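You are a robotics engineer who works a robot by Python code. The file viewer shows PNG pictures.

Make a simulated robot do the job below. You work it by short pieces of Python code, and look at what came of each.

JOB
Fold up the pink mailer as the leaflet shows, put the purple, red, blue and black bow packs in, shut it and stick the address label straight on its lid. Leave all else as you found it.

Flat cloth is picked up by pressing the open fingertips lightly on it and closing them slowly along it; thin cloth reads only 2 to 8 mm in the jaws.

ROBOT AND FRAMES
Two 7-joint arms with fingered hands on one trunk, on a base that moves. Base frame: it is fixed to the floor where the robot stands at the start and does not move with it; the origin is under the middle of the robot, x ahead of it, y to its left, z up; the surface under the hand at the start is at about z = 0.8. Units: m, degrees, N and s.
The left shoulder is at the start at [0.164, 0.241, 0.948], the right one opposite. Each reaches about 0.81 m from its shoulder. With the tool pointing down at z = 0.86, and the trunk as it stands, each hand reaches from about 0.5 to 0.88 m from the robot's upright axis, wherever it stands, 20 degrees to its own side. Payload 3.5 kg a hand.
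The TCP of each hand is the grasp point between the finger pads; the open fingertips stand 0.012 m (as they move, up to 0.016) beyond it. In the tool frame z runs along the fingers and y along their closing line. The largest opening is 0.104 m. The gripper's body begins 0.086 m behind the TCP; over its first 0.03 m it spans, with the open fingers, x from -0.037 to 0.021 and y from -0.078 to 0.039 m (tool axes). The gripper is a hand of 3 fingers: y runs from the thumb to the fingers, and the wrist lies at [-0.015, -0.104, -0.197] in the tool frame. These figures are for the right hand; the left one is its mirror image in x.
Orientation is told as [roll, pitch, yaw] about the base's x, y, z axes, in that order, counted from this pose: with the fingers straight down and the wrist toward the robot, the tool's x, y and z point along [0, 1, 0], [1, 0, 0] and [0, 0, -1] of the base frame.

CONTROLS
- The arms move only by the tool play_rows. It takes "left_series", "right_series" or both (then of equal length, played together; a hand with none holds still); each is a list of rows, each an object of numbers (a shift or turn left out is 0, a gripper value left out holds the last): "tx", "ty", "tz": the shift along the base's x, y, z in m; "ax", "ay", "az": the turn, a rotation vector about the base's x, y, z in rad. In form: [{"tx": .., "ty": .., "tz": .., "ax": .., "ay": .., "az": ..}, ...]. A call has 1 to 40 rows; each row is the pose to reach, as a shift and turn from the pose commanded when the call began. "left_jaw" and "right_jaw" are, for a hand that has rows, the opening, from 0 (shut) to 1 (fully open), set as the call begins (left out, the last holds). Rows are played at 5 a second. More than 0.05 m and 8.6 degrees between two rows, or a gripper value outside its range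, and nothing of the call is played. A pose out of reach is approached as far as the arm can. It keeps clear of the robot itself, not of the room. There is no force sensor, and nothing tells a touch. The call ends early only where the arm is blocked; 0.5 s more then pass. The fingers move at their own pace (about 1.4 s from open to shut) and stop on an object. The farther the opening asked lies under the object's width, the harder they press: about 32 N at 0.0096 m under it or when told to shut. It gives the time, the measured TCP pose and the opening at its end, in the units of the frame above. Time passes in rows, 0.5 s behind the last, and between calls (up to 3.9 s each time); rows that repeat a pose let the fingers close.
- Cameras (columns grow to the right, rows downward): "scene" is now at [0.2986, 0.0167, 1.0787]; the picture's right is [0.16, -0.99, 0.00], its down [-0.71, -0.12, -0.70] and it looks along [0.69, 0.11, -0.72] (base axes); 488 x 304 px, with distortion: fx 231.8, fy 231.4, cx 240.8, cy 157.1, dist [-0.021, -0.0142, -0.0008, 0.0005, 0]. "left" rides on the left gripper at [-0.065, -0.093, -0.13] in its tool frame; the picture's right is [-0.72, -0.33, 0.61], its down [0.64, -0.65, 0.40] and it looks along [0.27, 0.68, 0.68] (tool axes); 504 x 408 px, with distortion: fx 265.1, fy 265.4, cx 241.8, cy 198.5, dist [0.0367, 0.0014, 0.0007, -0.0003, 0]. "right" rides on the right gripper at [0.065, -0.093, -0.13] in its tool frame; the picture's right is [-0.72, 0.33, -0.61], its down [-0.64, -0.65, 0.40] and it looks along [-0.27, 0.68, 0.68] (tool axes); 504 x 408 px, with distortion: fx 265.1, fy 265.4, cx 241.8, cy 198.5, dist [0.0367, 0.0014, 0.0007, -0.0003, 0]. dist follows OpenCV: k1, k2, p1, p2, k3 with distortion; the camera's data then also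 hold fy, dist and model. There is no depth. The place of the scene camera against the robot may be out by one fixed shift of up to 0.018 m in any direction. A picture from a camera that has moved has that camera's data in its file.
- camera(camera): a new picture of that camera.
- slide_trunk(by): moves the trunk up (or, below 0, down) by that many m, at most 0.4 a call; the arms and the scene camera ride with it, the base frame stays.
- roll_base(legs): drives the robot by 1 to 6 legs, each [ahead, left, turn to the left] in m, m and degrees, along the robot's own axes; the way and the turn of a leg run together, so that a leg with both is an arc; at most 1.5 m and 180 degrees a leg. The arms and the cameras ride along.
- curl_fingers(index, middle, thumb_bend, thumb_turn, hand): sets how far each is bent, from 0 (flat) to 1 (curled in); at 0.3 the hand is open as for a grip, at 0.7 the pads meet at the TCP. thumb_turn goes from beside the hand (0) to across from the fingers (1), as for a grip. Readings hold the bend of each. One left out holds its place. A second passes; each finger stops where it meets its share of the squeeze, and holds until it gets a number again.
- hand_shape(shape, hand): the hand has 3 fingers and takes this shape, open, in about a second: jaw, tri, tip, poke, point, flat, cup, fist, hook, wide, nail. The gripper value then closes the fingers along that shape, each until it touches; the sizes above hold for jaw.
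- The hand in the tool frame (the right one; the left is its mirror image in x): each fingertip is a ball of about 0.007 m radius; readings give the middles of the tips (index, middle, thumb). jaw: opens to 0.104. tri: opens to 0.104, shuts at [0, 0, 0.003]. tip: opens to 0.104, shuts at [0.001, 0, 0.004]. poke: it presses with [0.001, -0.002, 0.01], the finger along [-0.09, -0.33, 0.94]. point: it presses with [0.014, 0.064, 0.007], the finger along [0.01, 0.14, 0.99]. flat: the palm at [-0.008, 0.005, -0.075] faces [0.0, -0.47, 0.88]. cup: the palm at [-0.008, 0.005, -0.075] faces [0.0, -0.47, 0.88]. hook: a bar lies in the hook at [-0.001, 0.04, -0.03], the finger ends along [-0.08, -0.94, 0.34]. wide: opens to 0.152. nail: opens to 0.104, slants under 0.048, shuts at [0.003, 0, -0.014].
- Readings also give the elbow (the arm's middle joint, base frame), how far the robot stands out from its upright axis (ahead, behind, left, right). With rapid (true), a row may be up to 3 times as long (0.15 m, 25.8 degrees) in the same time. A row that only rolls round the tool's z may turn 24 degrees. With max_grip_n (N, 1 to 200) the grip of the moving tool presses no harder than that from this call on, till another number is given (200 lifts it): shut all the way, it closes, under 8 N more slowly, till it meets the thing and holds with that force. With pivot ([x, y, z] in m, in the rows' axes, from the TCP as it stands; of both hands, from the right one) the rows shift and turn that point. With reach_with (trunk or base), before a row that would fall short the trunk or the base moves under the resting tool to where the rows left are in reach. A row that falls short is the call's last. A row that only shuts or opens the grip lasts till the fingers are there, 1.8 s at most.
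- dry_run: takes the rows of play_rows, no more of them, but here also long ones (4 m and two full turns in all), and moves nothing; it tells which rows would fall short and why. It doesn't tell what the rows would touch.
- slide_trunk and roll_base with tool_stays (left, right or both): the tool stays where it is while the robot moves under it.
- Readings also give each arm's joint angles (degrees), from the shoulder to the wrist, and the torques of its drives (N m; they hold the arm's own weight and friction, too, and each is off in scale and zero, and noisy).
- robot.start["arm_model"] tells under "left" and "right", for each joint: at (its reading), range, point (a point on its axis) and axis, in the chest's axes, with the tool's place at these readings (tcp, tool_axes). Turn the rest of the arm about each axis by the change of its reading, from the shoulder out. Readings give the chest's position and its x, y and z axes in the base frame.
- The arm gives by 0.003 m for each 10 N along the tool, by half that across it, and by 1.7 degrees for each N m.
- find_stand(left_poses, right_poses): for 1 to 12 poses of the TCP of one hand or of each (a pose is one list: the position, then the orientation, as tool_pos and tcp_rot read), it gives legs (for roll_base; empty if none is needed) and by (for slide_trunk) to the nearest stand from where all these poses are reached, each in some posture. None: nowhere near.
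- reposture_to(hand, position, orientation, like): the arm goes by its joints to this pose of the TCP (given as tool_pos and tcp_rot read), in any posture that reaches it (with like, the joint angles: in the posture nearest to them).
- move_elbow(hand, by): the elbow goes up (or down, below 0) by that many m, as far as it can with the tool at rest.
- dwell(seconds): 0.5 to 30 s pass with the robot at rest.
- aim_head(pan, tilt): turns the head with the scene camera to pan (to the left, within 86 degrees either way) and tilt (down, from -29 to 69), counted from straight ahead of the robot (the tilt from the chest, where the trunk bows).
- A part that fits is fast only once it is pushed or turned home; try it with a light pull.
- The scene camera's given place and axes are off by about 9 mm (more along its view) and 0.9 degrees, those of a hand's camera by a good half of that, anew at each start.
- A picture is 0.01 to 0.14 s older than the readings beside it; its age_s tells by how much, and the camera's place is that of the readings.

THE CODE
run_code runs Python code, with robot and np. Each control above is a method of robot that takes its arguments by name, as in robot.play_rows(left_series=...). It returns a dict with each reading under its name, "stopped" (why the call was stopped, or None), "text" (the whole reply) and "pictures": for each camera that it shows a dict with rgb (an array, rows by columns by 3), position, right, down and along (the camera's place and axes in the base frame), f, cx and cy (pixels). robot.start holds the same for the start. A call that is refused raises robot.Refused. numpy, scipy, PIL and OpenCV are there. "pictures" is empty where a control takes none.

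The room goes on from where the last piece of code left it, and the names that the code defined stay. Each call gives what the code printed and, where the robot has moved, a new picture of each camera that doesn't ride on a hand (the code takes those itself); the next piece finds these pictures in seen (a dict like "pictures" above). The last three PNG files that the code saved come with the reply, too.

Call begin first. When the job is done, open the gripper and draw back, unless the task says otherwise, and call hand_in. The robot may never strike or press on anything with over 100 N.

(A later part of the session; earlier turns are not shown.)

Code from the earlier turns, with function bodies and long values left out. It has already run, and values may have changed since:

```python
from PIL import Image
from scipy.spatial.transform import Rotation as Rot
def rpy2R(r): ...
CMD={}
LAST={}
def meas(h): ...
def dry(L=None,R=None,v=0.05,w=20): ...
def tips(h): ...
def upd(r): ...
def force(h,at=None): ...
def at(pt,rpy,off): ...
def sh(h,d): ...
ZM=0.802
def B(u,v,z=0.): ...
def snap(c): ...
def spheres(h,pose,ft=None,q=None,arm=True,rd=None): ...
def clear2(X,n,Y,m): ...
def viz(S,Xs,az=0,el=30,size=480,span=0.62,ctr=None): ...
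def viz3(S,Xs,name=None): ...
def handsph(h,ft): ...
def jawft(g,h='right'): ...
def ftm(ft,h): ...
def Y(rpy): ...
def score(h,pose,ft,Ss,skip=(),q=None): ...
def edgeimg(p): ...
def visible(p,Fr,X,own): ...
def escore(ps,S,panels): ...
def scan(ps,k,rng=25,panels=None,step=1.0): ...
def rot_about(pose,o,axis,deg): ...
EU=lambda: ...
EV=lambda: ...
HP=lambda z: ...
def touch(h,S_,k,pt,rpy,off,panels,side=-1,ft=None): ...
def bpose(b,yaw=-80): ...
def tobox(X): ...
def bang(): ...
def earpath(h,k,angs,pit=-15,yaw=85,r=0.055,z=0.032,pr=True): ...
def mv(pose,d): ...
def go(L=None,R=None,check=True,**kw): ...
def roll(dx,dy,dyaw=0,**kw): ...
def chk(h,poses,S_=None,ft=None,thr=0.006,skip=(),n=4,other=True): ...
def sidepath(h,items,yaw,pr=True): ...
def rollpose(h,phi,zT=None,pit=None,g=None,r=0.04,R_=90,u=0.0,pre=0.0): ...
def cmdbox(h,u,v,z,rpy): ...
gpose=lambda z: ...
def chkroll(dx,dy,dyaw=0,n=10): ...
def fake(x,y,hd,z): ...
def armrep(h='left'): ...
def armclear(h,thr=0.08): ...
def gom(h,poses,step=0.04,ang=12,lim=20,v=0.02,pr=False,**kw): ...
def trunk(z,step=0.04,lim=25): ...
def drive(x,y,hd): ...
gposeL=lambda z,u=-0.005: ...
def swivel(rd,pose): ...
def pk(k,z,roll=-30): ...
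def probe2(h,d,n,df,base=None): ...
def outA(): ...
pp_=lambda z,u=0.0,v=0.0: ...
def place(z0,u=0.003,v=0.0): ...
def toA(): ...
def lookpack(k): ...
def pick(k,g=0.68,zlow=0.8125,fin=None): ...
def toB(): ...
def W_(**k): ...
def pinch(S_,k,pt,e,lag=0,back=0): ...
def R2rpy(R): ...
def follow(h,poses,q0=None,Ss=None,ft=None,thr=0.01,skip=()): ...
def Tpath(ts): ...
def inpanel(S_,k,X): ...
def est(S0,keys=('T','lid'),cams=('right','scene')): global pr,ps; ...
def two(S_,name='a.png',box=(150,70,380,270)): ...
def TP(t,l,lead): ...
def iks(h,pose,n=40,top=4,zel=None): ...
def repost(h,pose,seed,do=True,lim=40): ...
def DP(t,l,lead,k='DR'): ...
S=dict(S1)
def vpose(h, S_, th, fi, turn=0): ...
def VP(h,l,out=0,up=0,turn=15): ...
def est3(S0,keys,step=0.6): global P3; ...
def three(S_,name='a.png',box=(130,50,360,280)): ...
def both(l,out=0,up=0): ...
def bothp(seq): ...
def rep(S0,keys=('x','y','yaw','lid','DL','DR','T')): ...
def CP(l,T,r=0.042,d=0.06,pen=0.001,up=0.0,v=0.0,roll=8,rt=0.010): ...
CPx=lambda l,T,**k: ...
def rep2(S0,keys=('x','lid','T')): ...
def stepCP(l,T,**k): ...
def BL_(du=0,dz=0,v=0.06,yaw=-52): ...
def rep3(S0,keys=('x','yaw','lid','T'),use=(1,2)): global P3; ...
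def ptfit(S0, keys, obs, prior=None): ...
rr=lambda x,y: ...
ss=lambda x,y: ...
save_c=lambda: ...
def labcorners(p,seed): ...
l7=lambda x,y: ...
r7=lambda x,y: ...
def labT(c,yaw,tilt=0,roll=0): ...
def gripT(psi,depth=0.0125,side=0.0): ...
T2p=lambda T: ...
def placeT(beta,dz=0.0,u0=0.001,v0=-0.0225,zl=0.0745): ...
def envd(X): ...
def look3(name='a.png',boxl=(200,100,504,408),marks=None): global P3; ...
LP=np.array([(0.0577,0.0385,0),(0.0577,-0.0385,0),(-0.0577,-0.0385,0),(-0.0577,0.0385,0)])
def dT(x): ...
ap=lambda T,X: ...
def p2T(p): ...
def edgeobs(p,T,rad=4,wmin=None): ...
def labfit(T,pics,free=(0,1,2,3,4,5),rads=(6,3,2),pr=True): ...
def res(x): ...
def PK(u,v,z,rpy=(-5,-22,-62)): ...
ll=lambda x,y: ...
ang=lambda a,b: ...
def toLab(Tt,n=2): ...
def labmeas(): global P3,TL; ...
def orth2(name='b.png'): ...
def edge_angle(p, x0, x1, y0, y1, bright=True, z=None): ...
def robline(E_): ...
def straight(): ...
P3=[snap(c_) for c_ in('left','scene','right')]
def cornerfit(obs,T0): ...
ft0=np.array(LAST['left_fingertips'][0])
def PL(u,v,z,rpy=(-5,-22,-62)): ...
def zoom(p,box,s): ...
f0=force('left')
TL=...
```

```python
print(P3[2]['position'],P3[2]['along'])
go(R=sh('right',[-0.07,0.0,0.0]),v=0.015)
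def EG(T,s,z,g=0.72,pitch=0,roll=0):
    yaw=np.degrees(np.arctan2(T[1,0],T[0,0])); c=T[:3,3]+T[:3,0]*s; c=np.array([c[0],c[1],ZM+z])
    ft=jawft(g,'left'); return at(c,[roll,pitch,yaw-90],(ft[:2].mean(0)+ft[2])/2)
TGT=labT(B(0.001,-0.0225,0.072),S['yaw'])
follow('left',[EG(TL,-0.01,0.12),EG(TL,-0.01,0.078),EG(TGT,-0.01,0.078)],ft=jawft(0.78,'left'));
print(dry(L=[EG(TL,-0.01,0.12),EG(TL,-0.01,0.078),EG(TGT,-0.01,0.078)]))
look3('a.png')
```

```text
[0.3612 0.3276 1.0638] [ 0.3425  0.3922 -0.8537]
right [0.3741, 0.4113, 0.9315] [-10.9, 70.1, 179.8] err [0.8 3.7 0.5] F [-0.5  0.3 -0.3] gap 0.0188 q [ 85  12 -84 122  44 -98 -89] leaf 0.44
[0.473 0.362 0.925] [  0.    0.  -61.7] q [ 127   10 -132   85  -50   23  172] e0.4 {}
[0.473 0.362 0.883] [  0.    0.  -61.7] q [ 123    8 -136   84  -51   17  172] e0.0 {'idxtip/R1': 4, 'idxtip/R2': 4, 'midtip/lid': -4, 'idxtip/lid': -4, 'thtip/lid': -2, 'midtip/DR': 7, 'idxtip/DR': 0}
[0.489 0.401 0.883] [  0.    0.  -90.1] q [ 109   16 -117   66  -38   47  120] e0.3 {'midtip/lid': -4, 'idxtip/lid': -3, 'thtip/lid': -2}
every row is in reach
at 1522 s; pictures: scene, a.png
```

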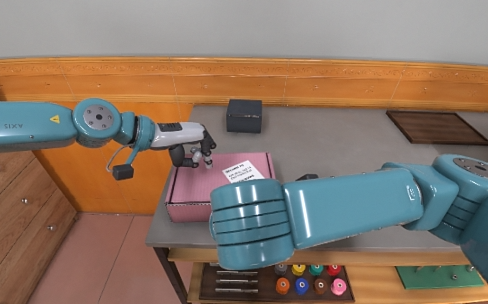

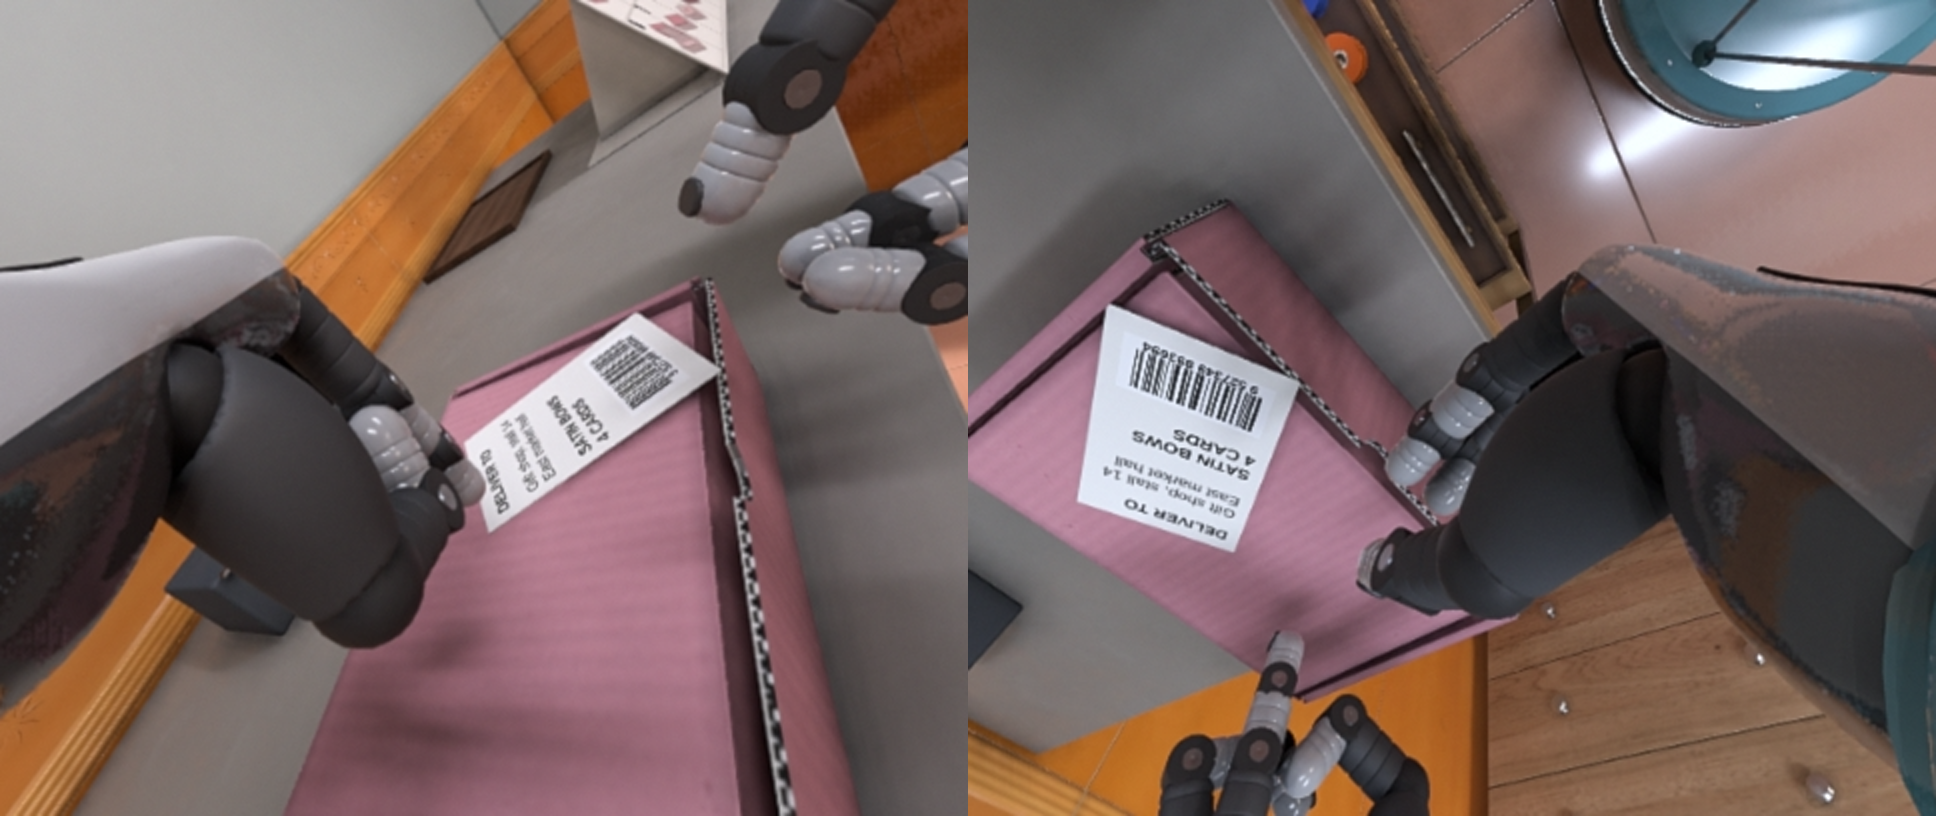

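```python
TL=labfit(TL,[P3[0],P3[2]])
print(np.round([tobox(x) for x in ap(TL,LP)],4))
for P_ in (EG(TL,-0.01,0.078),EG(TGT,-0.01,0.078)):
    for o in iks('left',P_,n=80,top=14): print(o)
    print()
print(LAST['left_elbow'],LAST.get('chest'), [k for k in LAST if 'chest' in k or 'base' in k])
```

```text
edges [[11, 20, 10, 17], [20, 20, 12, 18]] rms 0.67 centre [0.4834 0.3677 0.8772] rpy [ 0.42  0.38 28.04]
[[ 0.0173  0.0053  0.0751]
 [ 0.0536 -0.0625  0.0746]
 [-0.0481 -0.117   0.0753]
 [-0.0844 -0.0492  0.0759]]
(43, [99, 20, -98, 84, 85, -45, 7], [0.3, 0.7, 1.12])
(43, [95, 20, -91, 84, 81, -49, 6], [0.3, 0.71, 1.1])
(43, [92, 20, -87, 84, 78, -52, 6], [0.3, 0.71, 1.09])
(43, [91, 20, -86, 84, 78, -53, 6], [0.3, 0.71, 1.09])
(43, [89, 20, -82, 84, 75, -55, 5], [0.3, 0.7, 1.08])
(42, [83, 19, -75, 84, 71, -61, 3], [0.29, 0.7, 1.05])
(40, [78, 17, -67, 84, 66, -66, 1], [0.29, 0.69, 1.03])
(39, [75, 16, -62, 84, 63, -69, -1], [0.28, 0.69, 1.02])
(39, [75, 16, -62, 84, 63, -69, -1], [0.28, 0.69, 1.02])
(36, [71, 13, -56, 84, 59, -73, -4], [0.28, 0.68, 1.0])
(36, [70, 13, -54, 84, 58, -74, -4], [0.28, 0.67, 1.0])
(34, [68, 11, -50, 84, 55, -77, -6], [0.27, 0.67, 0.99])
(33, [67, 10, -49, 84, 54, -78, -7], [0.27, 0.66, 0.98])
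(32, [66, 9, -47, 84, 52, -79, -8], [0.27, 0.66, 0.98])

(42, [98, 19, -96, 66, 118, -56, -50], [0.3, 0.7, 1.12])
(42, [91, 19, -83, 66, 107, -62, -47], [0.3, 0.7, 1.09])
(40, [84, 17, -70, 66, 95, -70, -46], [0.3, 0.69, 1.06])
(40, [83, 17, -68, 66, 93, -71, -46], [0.3, 0.69, 1.05])
(39, [89, 19, -80, 66, -77, 64, 133], [0.3, 0.7, 1.08])
(38, [85, 18, -72, 66, -83, 69, 134], [0.3, 0.69, 1.06])
(38, [80, 15, -61, 66, -92, 75, 134], [0.29, 0.68, 1.04])
(38, [80, 15, -61, 66, -93, 75, 134], [0.29, 0.68, 1.04])
(38, [79, 15, -59, 66, -94, 76, 134], [0.29, 0.68, 1.04])
(37, [77, 14, -55, 66, -97, 78, 134], [0.29, 0.68, 1.03])
(37, [77, 14, -56, 66, 83, -78, -46], [0.29, 0.68, 1.03])
(36, [77, 13, -54, 66, 82, -79, -46], [0.29, 0.68, 1.03])
(36, [77, 13, -55, 66, 82, -79, -46], [0.29, 0.68, 1.03])
(36, [76, 13, -53, 66, 81, -79, -46], [0.29, 0.67, 1.02])

[0.2518, 0.8162, 1.1613] None ['chest position', 'chest axes']
at 1522 s; pictures: none, as the robot has not moved
```

```python
go(L=([0.52,0.52,1.06],None),v=0.03)
repost('left',(np.array([0.52,0.49,1.06]),[0,0,-62]),[100,35,-90,90,80,-50,6],do=False)
```

```text
left [0.5186, 0.519, 1.0625] [-4.7, -22.1, -62.3] err [-1.4 -1.   2.5] F [0.3 0.5 0.8] gap 0.0 q [ 121   47 -108   84  -36   40  137] 
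q [110.  32. -81.  75. 104. -70. -16.] e 0.0002 elbow [0.28  0.765 1.182] {} (167, 'idxtip', 'thtip')
at 1524 s; pictures: scene
```

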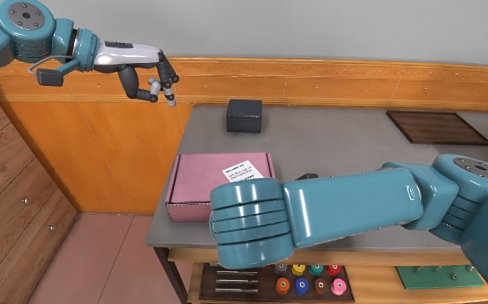

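```python
repost('left',(np.array([0.52,0.49,1.06]),[0,0,-62]),[100,35,-90,90,80,-50,6])
upd(robot.hand_shape(shape='jaw',hand='left'))
gom('left',[EG(TL,-0.01,0.16),EG(TL,-0.01,0.10)],lim=8,lj=0.79)
print(np.round(LAST['left_fingertips'],4).tolist(), np.round([tobox(x) for x in tips('left')],4).tolist())
look3('a.png')
```

```text
q [110.  32. -81.  75. 104. -70. -16.] e 0.0002 elbow [0.28  0.765 1.182] {} (167, 'idxtip', 'thtip')
left [0.5193, 0.4894, 1.0616] [0.0, 0.1, -61.8] err [0. 0. 0.] F [-0.   0.1  0.4] gap 0.0 q [109  32 -78  75 102 -72 -15] 
None [0.2829, 0.7619, 1.1733]
left [0.4757, 0.3618, 0.9031] [0.0, 0.1, -61.9] err [ 2.2 -0.6 -1.9] F [-0.4  0.6  0.9] gap 0.0814 q [ 96  20 -88  84  82 -53   6] 
  elbow [0.3033, 0.7098, 1.1041] {}
[[-0.0056, 0.0483, 0.0034], [0.0105, 0.0482, 0.0041], [-0.0001, -0.0499, 0.0035]] [[-0.0052, -0.107, 0.0976], [0.0089, -0.0992, 0.0969], [-0.0468, -0.0178, 0.0977]]
at 1535 s; pictures: scene, a.png
```

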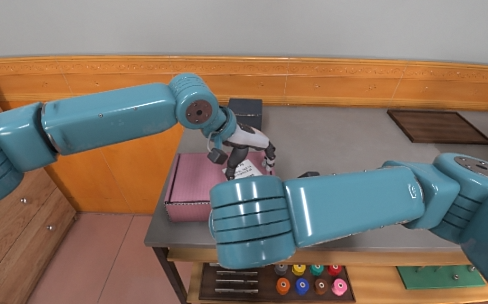

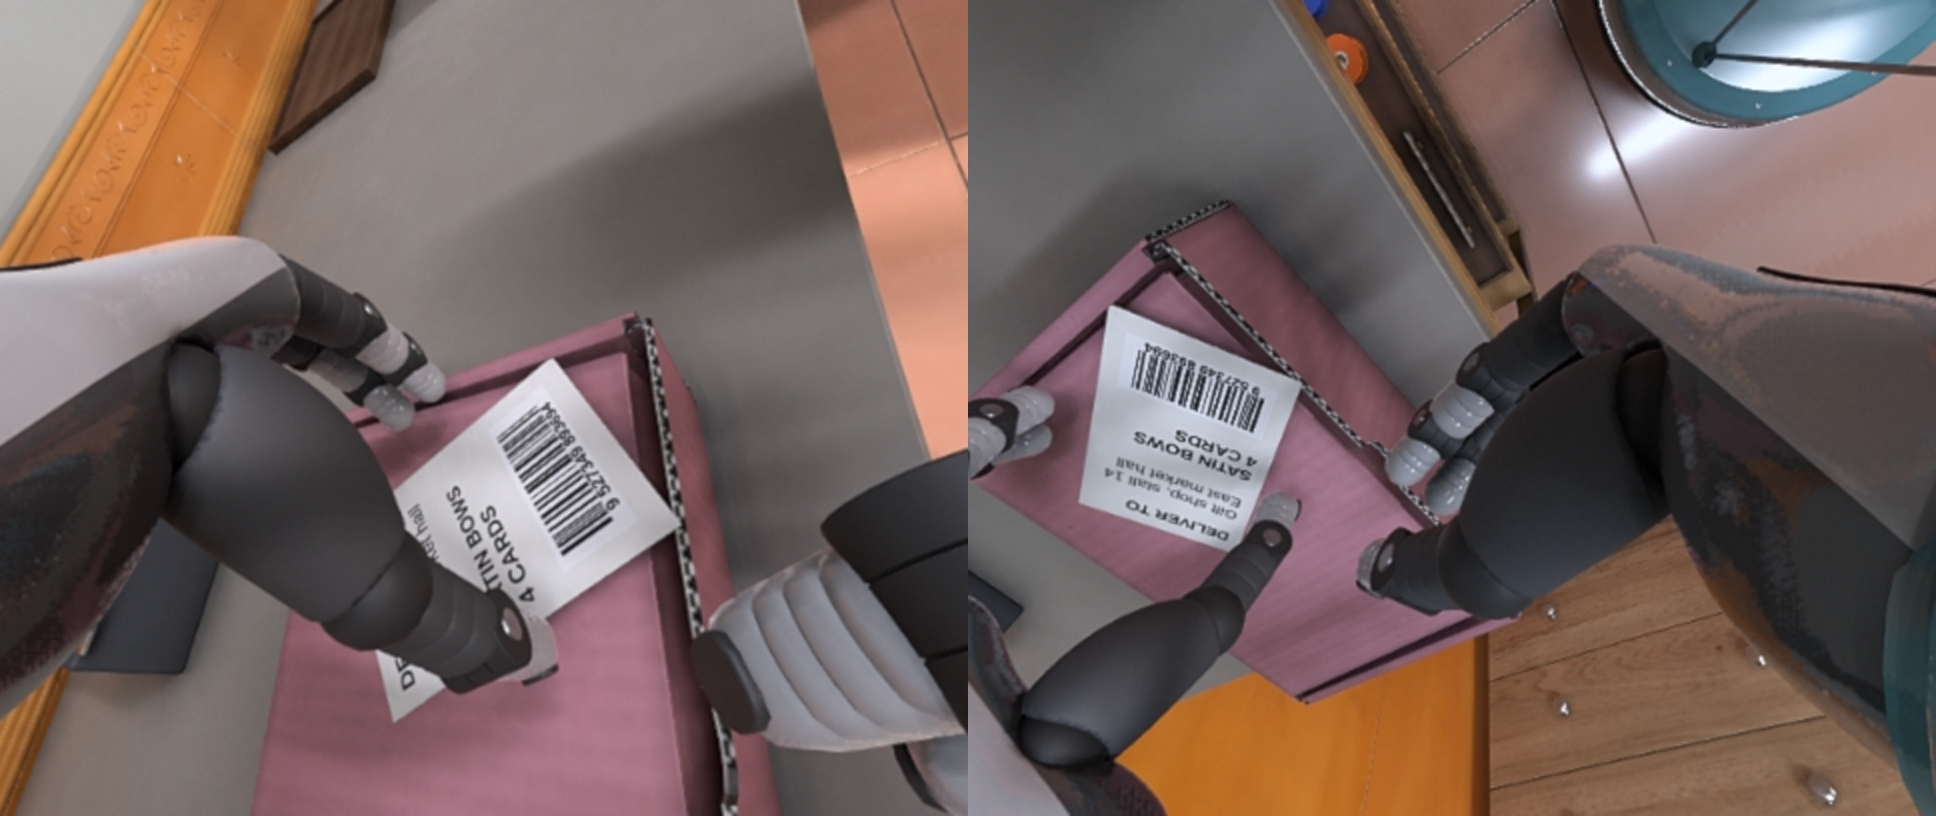

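```python
def arms():
    a=spheres('left',meas('left')); b=spheres('right',meas('right')); return clear2(a[0],a[1],b[0],b[1])
print(arms())
go(R=sh('right',[0.0,-0.07,0.0]),v=0.015)
print(arms())
look3('a.png')
print('left only'); Tl=labfit(TL,[P3[0]],free=(0,1,5))
print('right only'); Tr=labfit(TL,[P3[2]],free=(0,1,5))
TL=labfit(TL,[P3[0],P3[2]])
print(np.round([tobox(x) for x in ap(TL,LP)],4))
chk('left',[EG(TL,-0.01,0.078),EG(TGT,-0.01,0.078)],ft=jawft(0.78,'left'))
```

```text
(34, 'cam', 'th')
right [0.3731, 0.3396, 0.9299] [-10.8, 70.1, 179.9] err [-0.2  2.  -1.1] F [ 0.1  0.4 -1.2] gap 0.0188 q [ 85  26 -82 133  45 -96 -92] leaf 0.39
(61, 'th', 'thtip')
left only
edges [[3, 11, 17, 10]] rms 0.28 centre [0.4847 0.3681 0.8772] rpy [ 0.42  0.38 27.84]
right only
edges [[18, 12, 20, 14]] rms 0.36 centre [0.4821 0.3674 0.8772] rpy [ 0.42  0.37 28.42]
edges [[3, 12, 17, 9], [18, 12, 20, 15]] rms 0.81 centre [0.485  0.3678 0.8751] rpy [-0.38 -0.11 28.21]
[[ 0.0187  0.0055  0.073 ]
 [ 0.0552 -0.0623  0.0735]
 [-0.0463 -0.1171  0.0733]
 [-0.0829 -0.0493  0.0728]]
left clear {'midtip/lid': -4, 'idxtip/lid': -4, 'thtip/lid': -2, 'idxtip/DR': 0, 'idxtip/R1': 4, 'idxtip/R2': 4} arms (57, 'th', 'thtip')
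at 1536 s; pictures: scene, a.png
```

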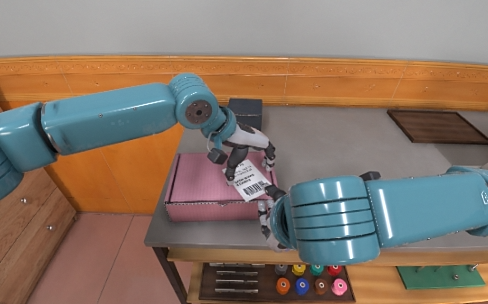

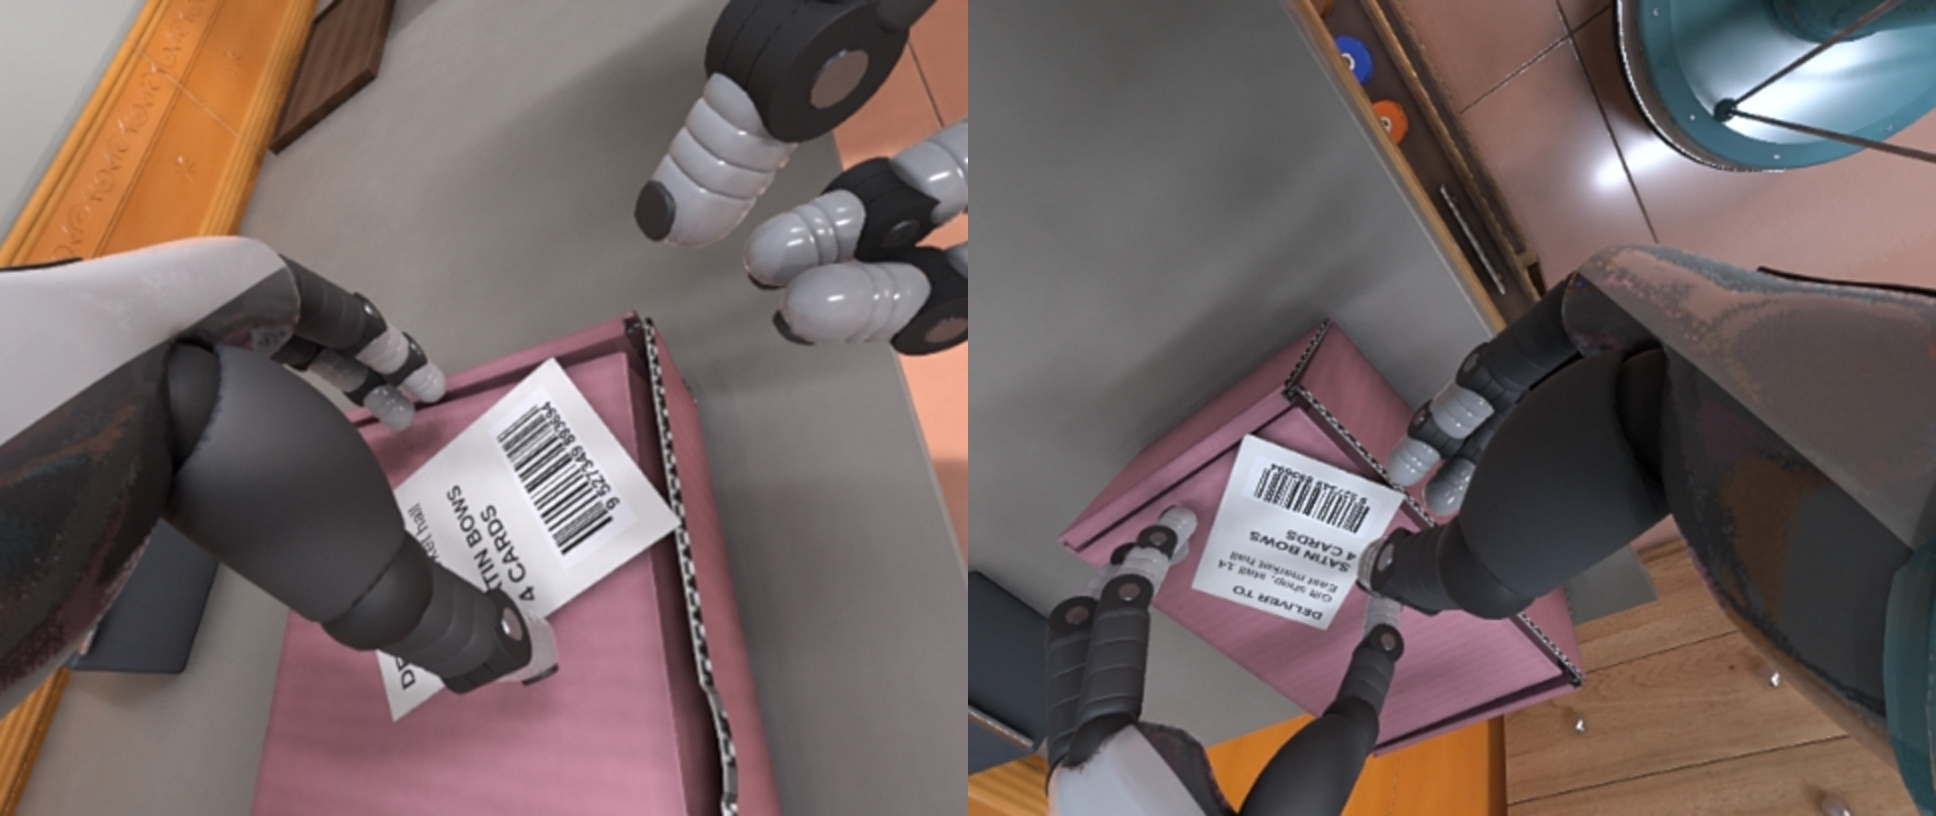

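```python
FJ=np.array(LAST['left_fingertips'])
def zlid(u): return 0.0711+0.05*u
def EG2(c,yaw,s,dz,ft=None):
    # c: label centre (box u,v); dz: height of ball bottoms above lid
    ft=FJ if ft is None else ft
    ex=np.array([np.cos(np.radians(yaw)),np.sin(np.radians(yaw))]); g=np.array(c[:2])+ex*s
    R0=rpy2R(Y([0,0,yaw-90]))
    n=np.cross(ft[1]-ft[0],ft[2]-ft[0]); n=R0@n; n/=np.linalg.norm(n); n*=np.sign(n[2])
    nl=np.array([0,0,1.])-0.05*EU(); nl/=np.linalg.norm(nl)
    ax=np.cross(n,nl); R1=Rot.from_rotvec(ax/np.linalg.norm(ax)*np.arcsin(np.linalg.norm(ax))).as_matrix()@R0
    off=(ft[:2].mean(0)+ft[2])/2; off[0]=0.0015
    return at(B(g[0],g[1],zlid(g[0])+0.007+dz),R1,off)
def labuv(T): 
    c=tobox(T[:3,3]); return c[:2],np.degrees(np.arctan2(T[1,0],T[0,0]))-S['yaw']
c0,y0=labuv(TL); y0=28.2; print(c0,y0)
def inlab(T,X): return (np.array(X)-T[:3,3])@T[:3,:3]
go(L=EG2(c0,y0,-0.008,0.008),v=0.005)
def rep():
    t=tips('left'); b=np.array([tobox(x) for x in t])
    print('over lid',np.round((b[:,2]-0.007-zlid(b[:,0]))*1000,1),'in label',np.round(inlab(TL,t)*1000,1).tolist(),'defl',np.round((np.array(LAST['left_fingertips'])-FJ)*1000,1).tolist(),'F',np.round(force('left'),1),'gap',LAST.get('left_opening'))
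rep()
print([k for k in LAST])
look3('a.png')
```

```text
[-0.0138 -0.0558] 28.2
left [0.477, 0.3625, 0.8889] [4.9, -1.7, -62.5] err [ 0.3  0.  -1.7] F [-0.6  0.7  1.1] gap 0.0814 q [ 96  21 -90  88  73 -50  10] 
over lid [6.6 6.5 6.1] in label [[-15.4, -49.2, 11.0], [0.7, -49.3, 11.7], [-8.7, 48.9, 9.1]] defl [[0.0, 0.0, 0.0], [0.0, 0.0, 0.0], [0.0, 0.0, 0.0]] F [-0.6  0.7  1.1] gap None
['stopped', 'text', 'time', 'left_tool_pos', 'left_tcp_rot', 'left_finger_gap', 'left_shape', 'left_bend', 'left_fingertips', 'left_joint angles', 'left_joint torques', 'left_elbow', 'right_tool_pos', 'right_tcp_rot', 'right_finger_gap', 'right_shape', 'right_bend', 'right_fingertips', 'right_joint angles', 'right_joint torques', 'right_elbow', "left joints allow a turn about the tool's z of", 'trunk travel left (down, up)', 'robot x, y, heading', 'stands out', 'chest position', 'chest axes', 'head pan, tilt']
at 1537 s; pictures: scene, a.png
```

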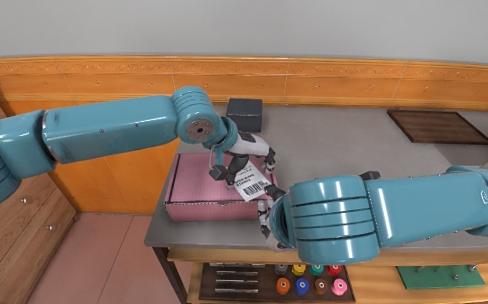

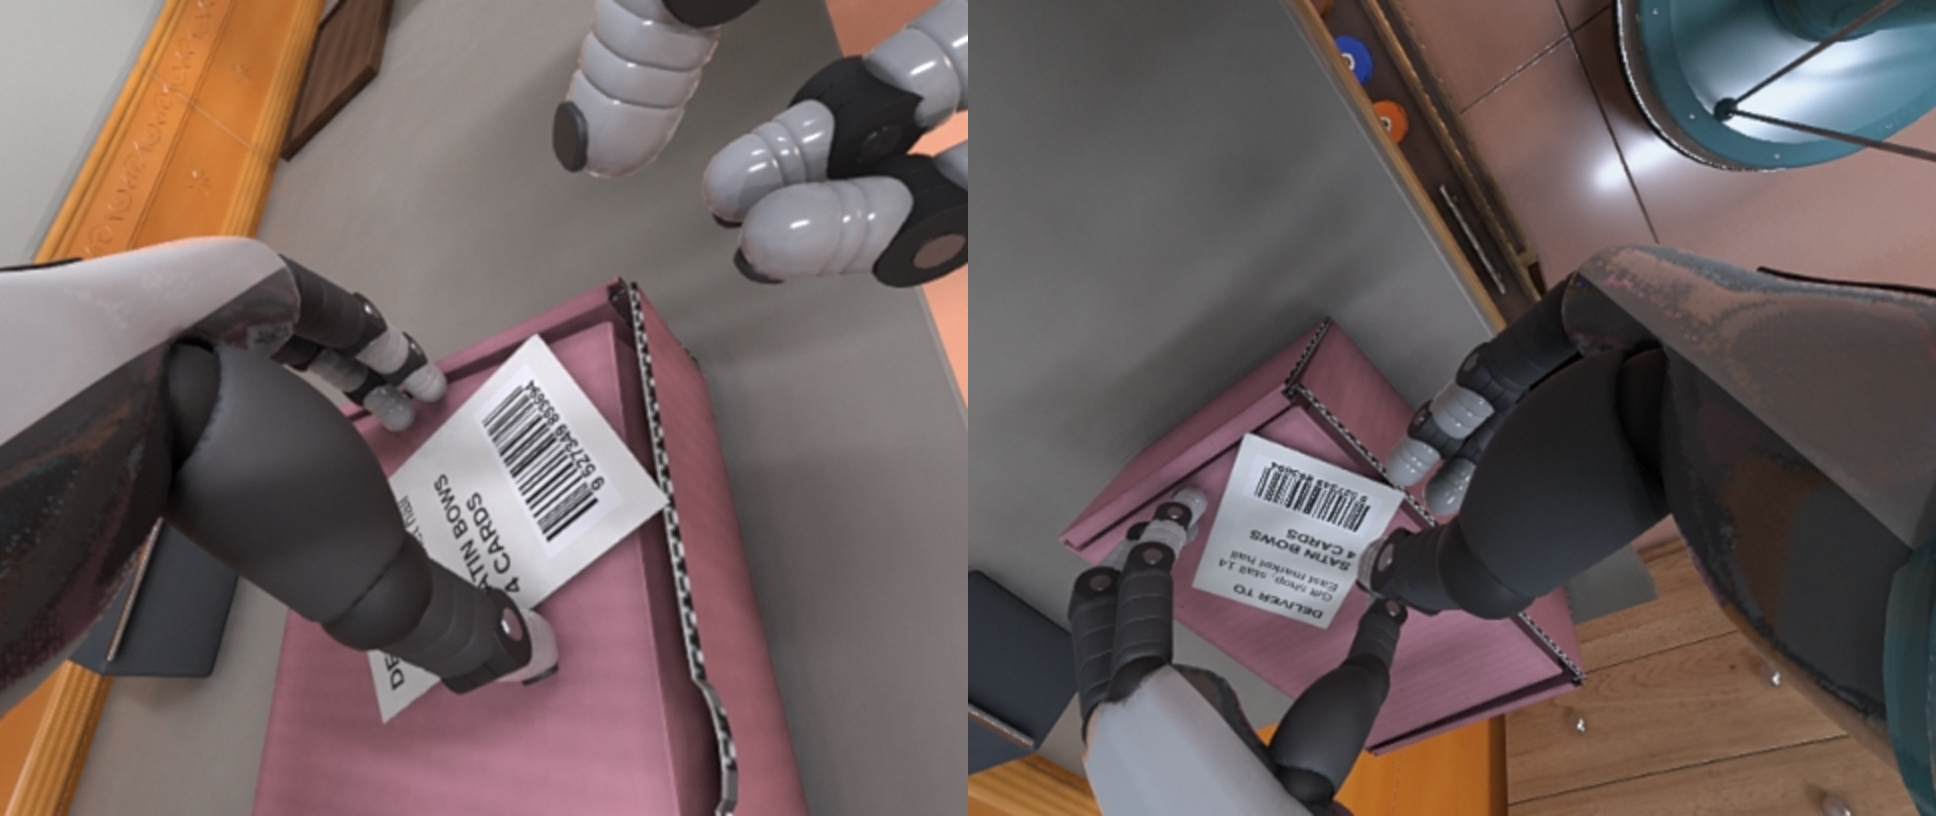

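```python
f0=force('left')
for dz in (0.005,0.003,0.002,0.001,0.0,-0.001,-0.002,-0.003):
    go(L=EG2(c0,y0,-0.008,dz),quiet=True,check=False); print(dz,end=' '); rep()
    if force('left')[2]-f0[2]>1.5: break
look3('a.png')
```

```text
0.005 over lid [2.1 2.1 1.9] in label [[-15.3, -49.3, 6.5], [0.8, -49.3, 7.2], [-8.6, 48.9, 5.0]] defl [[0.0, 0.0, 0.0], [0.0, 0.0, 0.0], [0.0, 0.0, 0.0]] F [-0.7  0.9  1.2] gap None
0.003 over lid [0.6 0.6 0.4] in label [[-15.4, -50.3, 5.0], [0.7, -50.4, 5.7], [-8.8, 47.8, 3.5]] defl [[0.0, 0.0, 0.0], [0.0, 0.0, 0.0], [0.0, 0.0, 0.0]] F [-1.   1.1  1.5] gap None
0.002 over lid [0.4 0.4 1. ] in label [[-15.6, -50.4, 4.9], [0.5, -50.5, 5.5], [-9.7, 46.9, 4.0]] defl [[0.0, 0.0, 0.0], [0.0, 0.0, 0.0], [-0.6, 0.8, -0.6]] F [0.4 0.1 2.5] gap None
0.001 over lid [-0.1  0.4  0.6] in label [[-16.1, -44.8, 4.2], [0.3, -47.4, 5.5], [-8.8, 44.4, 3.7]] defl [[-0.4, -5.4, 0.9], [0.0, -2.8, 0.4], [0.5, 3.5, 0.3]] F [-0.3  1.   4.4] gap None
at 1539 s; pictures: scene, a.png
```

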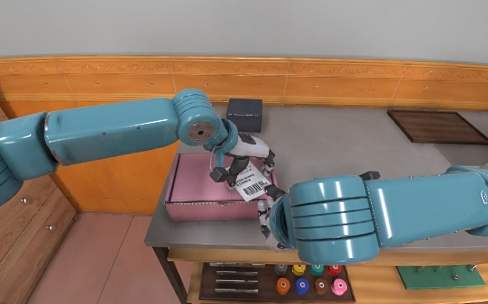

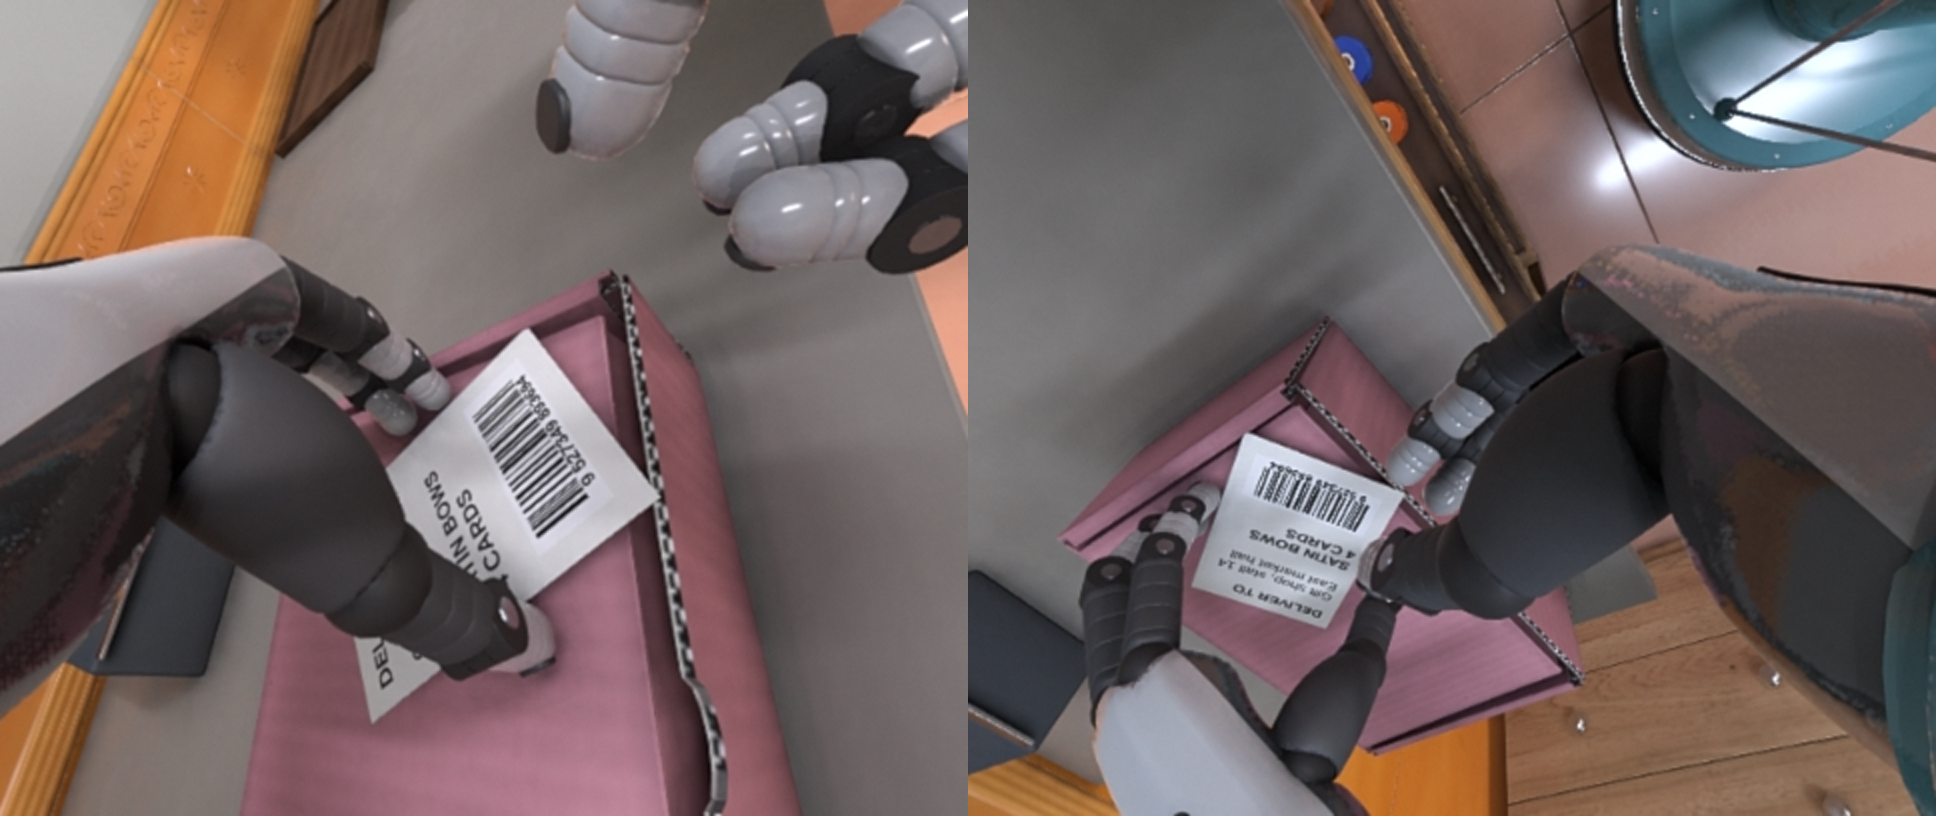

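```python
go(L=EG2(c0,y0,-0.008,0.0015),lj=0.67,max_grip_n=2,hold=5,check=False); rep()
look3('a.png')
Tl=labfit(TL,[P3[0],P3[2]])
```

```text
left [0.477, 0.3617, 0.8834] [4.8, -1.6, -62.4] err [ 0.3 -0.8 -0.7] F [-1.3  0.7  4.3] gap 0.0807 q [ 95  21 -91  88  73 -50  10] 
over lid [-0.9  1.6  1.4] in label [[-16.1, -44.5, 3.5], [1.3, -46.3, 6.8], [-8.8, 45.3, 4.5]] defl [[-0.6, -5.5, 1.8], [0.9, -3.7, -0.7], [0.5, 2.9, -0.7]] F [-1.3  0.7  4.3] gap None
edges [[1, 4, 9, 6], [16, 3, 9, 15]] rms 0.49 centre [0.4841 0.3676 0.8763] rpy [-0.44  0.25 28.15]
at 1541 s; pictures: scene, a.png
```

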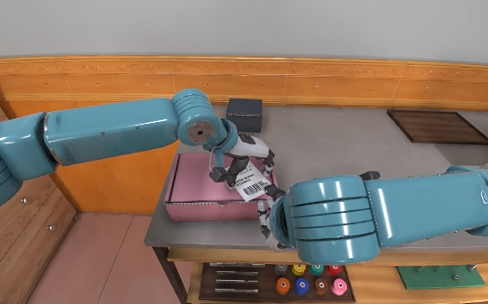

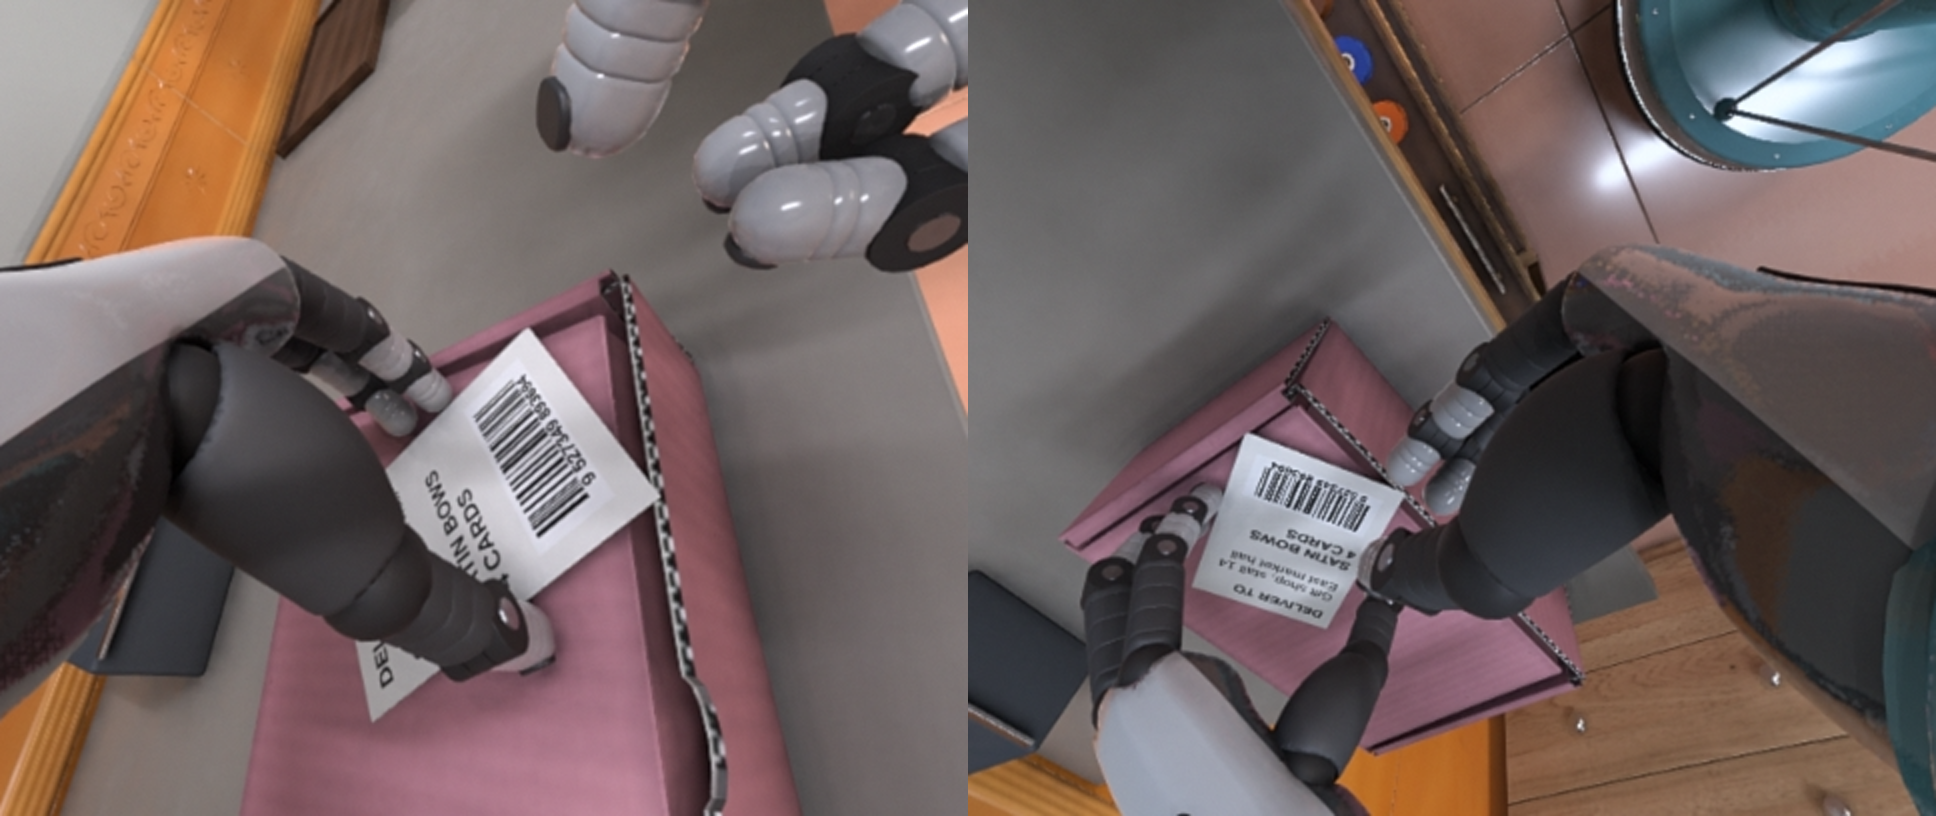

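```python
go(L=EG2(c0,y0,-0.008,0.0028),lj=0.66,max_grip_n=3,hold=8,check=False); rep(); print(LAST['left_bend'])
look3('a.png')
Tl=labfit(TL,[P3[0],P3[2]])
Image.fromarray(np.hstack([zoom(P3[0],(170,150,350,350),5),zoom(P3[2],(70,180,250,380),5)])).save('b.png')
```

```text
left [0.477, 0.3626, 0.8845] [4.9, -1.4, -62.4] err [ 0.3  0.1 -0.9] F [ 0.  -0.1  2.6] gap 0.0692 q [ 95  21 -91  88  73 -50  10] 
over lid [0.3 3.1 2.3] in label [[-15.6, -43.1, 4.6], [0.7, -43.4, 8.1], [-8.0, 41.2, 5.5]] defl [[-0.5, -6.0, 1.6], [-0.1, -5.8, -1.2], [0.9, 7.8, -0.3]] F [ 0.  -0.1  2.6] gap None
[0.43, 0.44, 0.43, 0.99]
edges [[0, 3, 9, 6], [17, 3, 9, 13]] rms 0.80 centre [0.484  0.3664 0.877 ] rpy [ 0.57  0.49 28.49]
at 1543 s; pictures: scene, a.png, b.png
```

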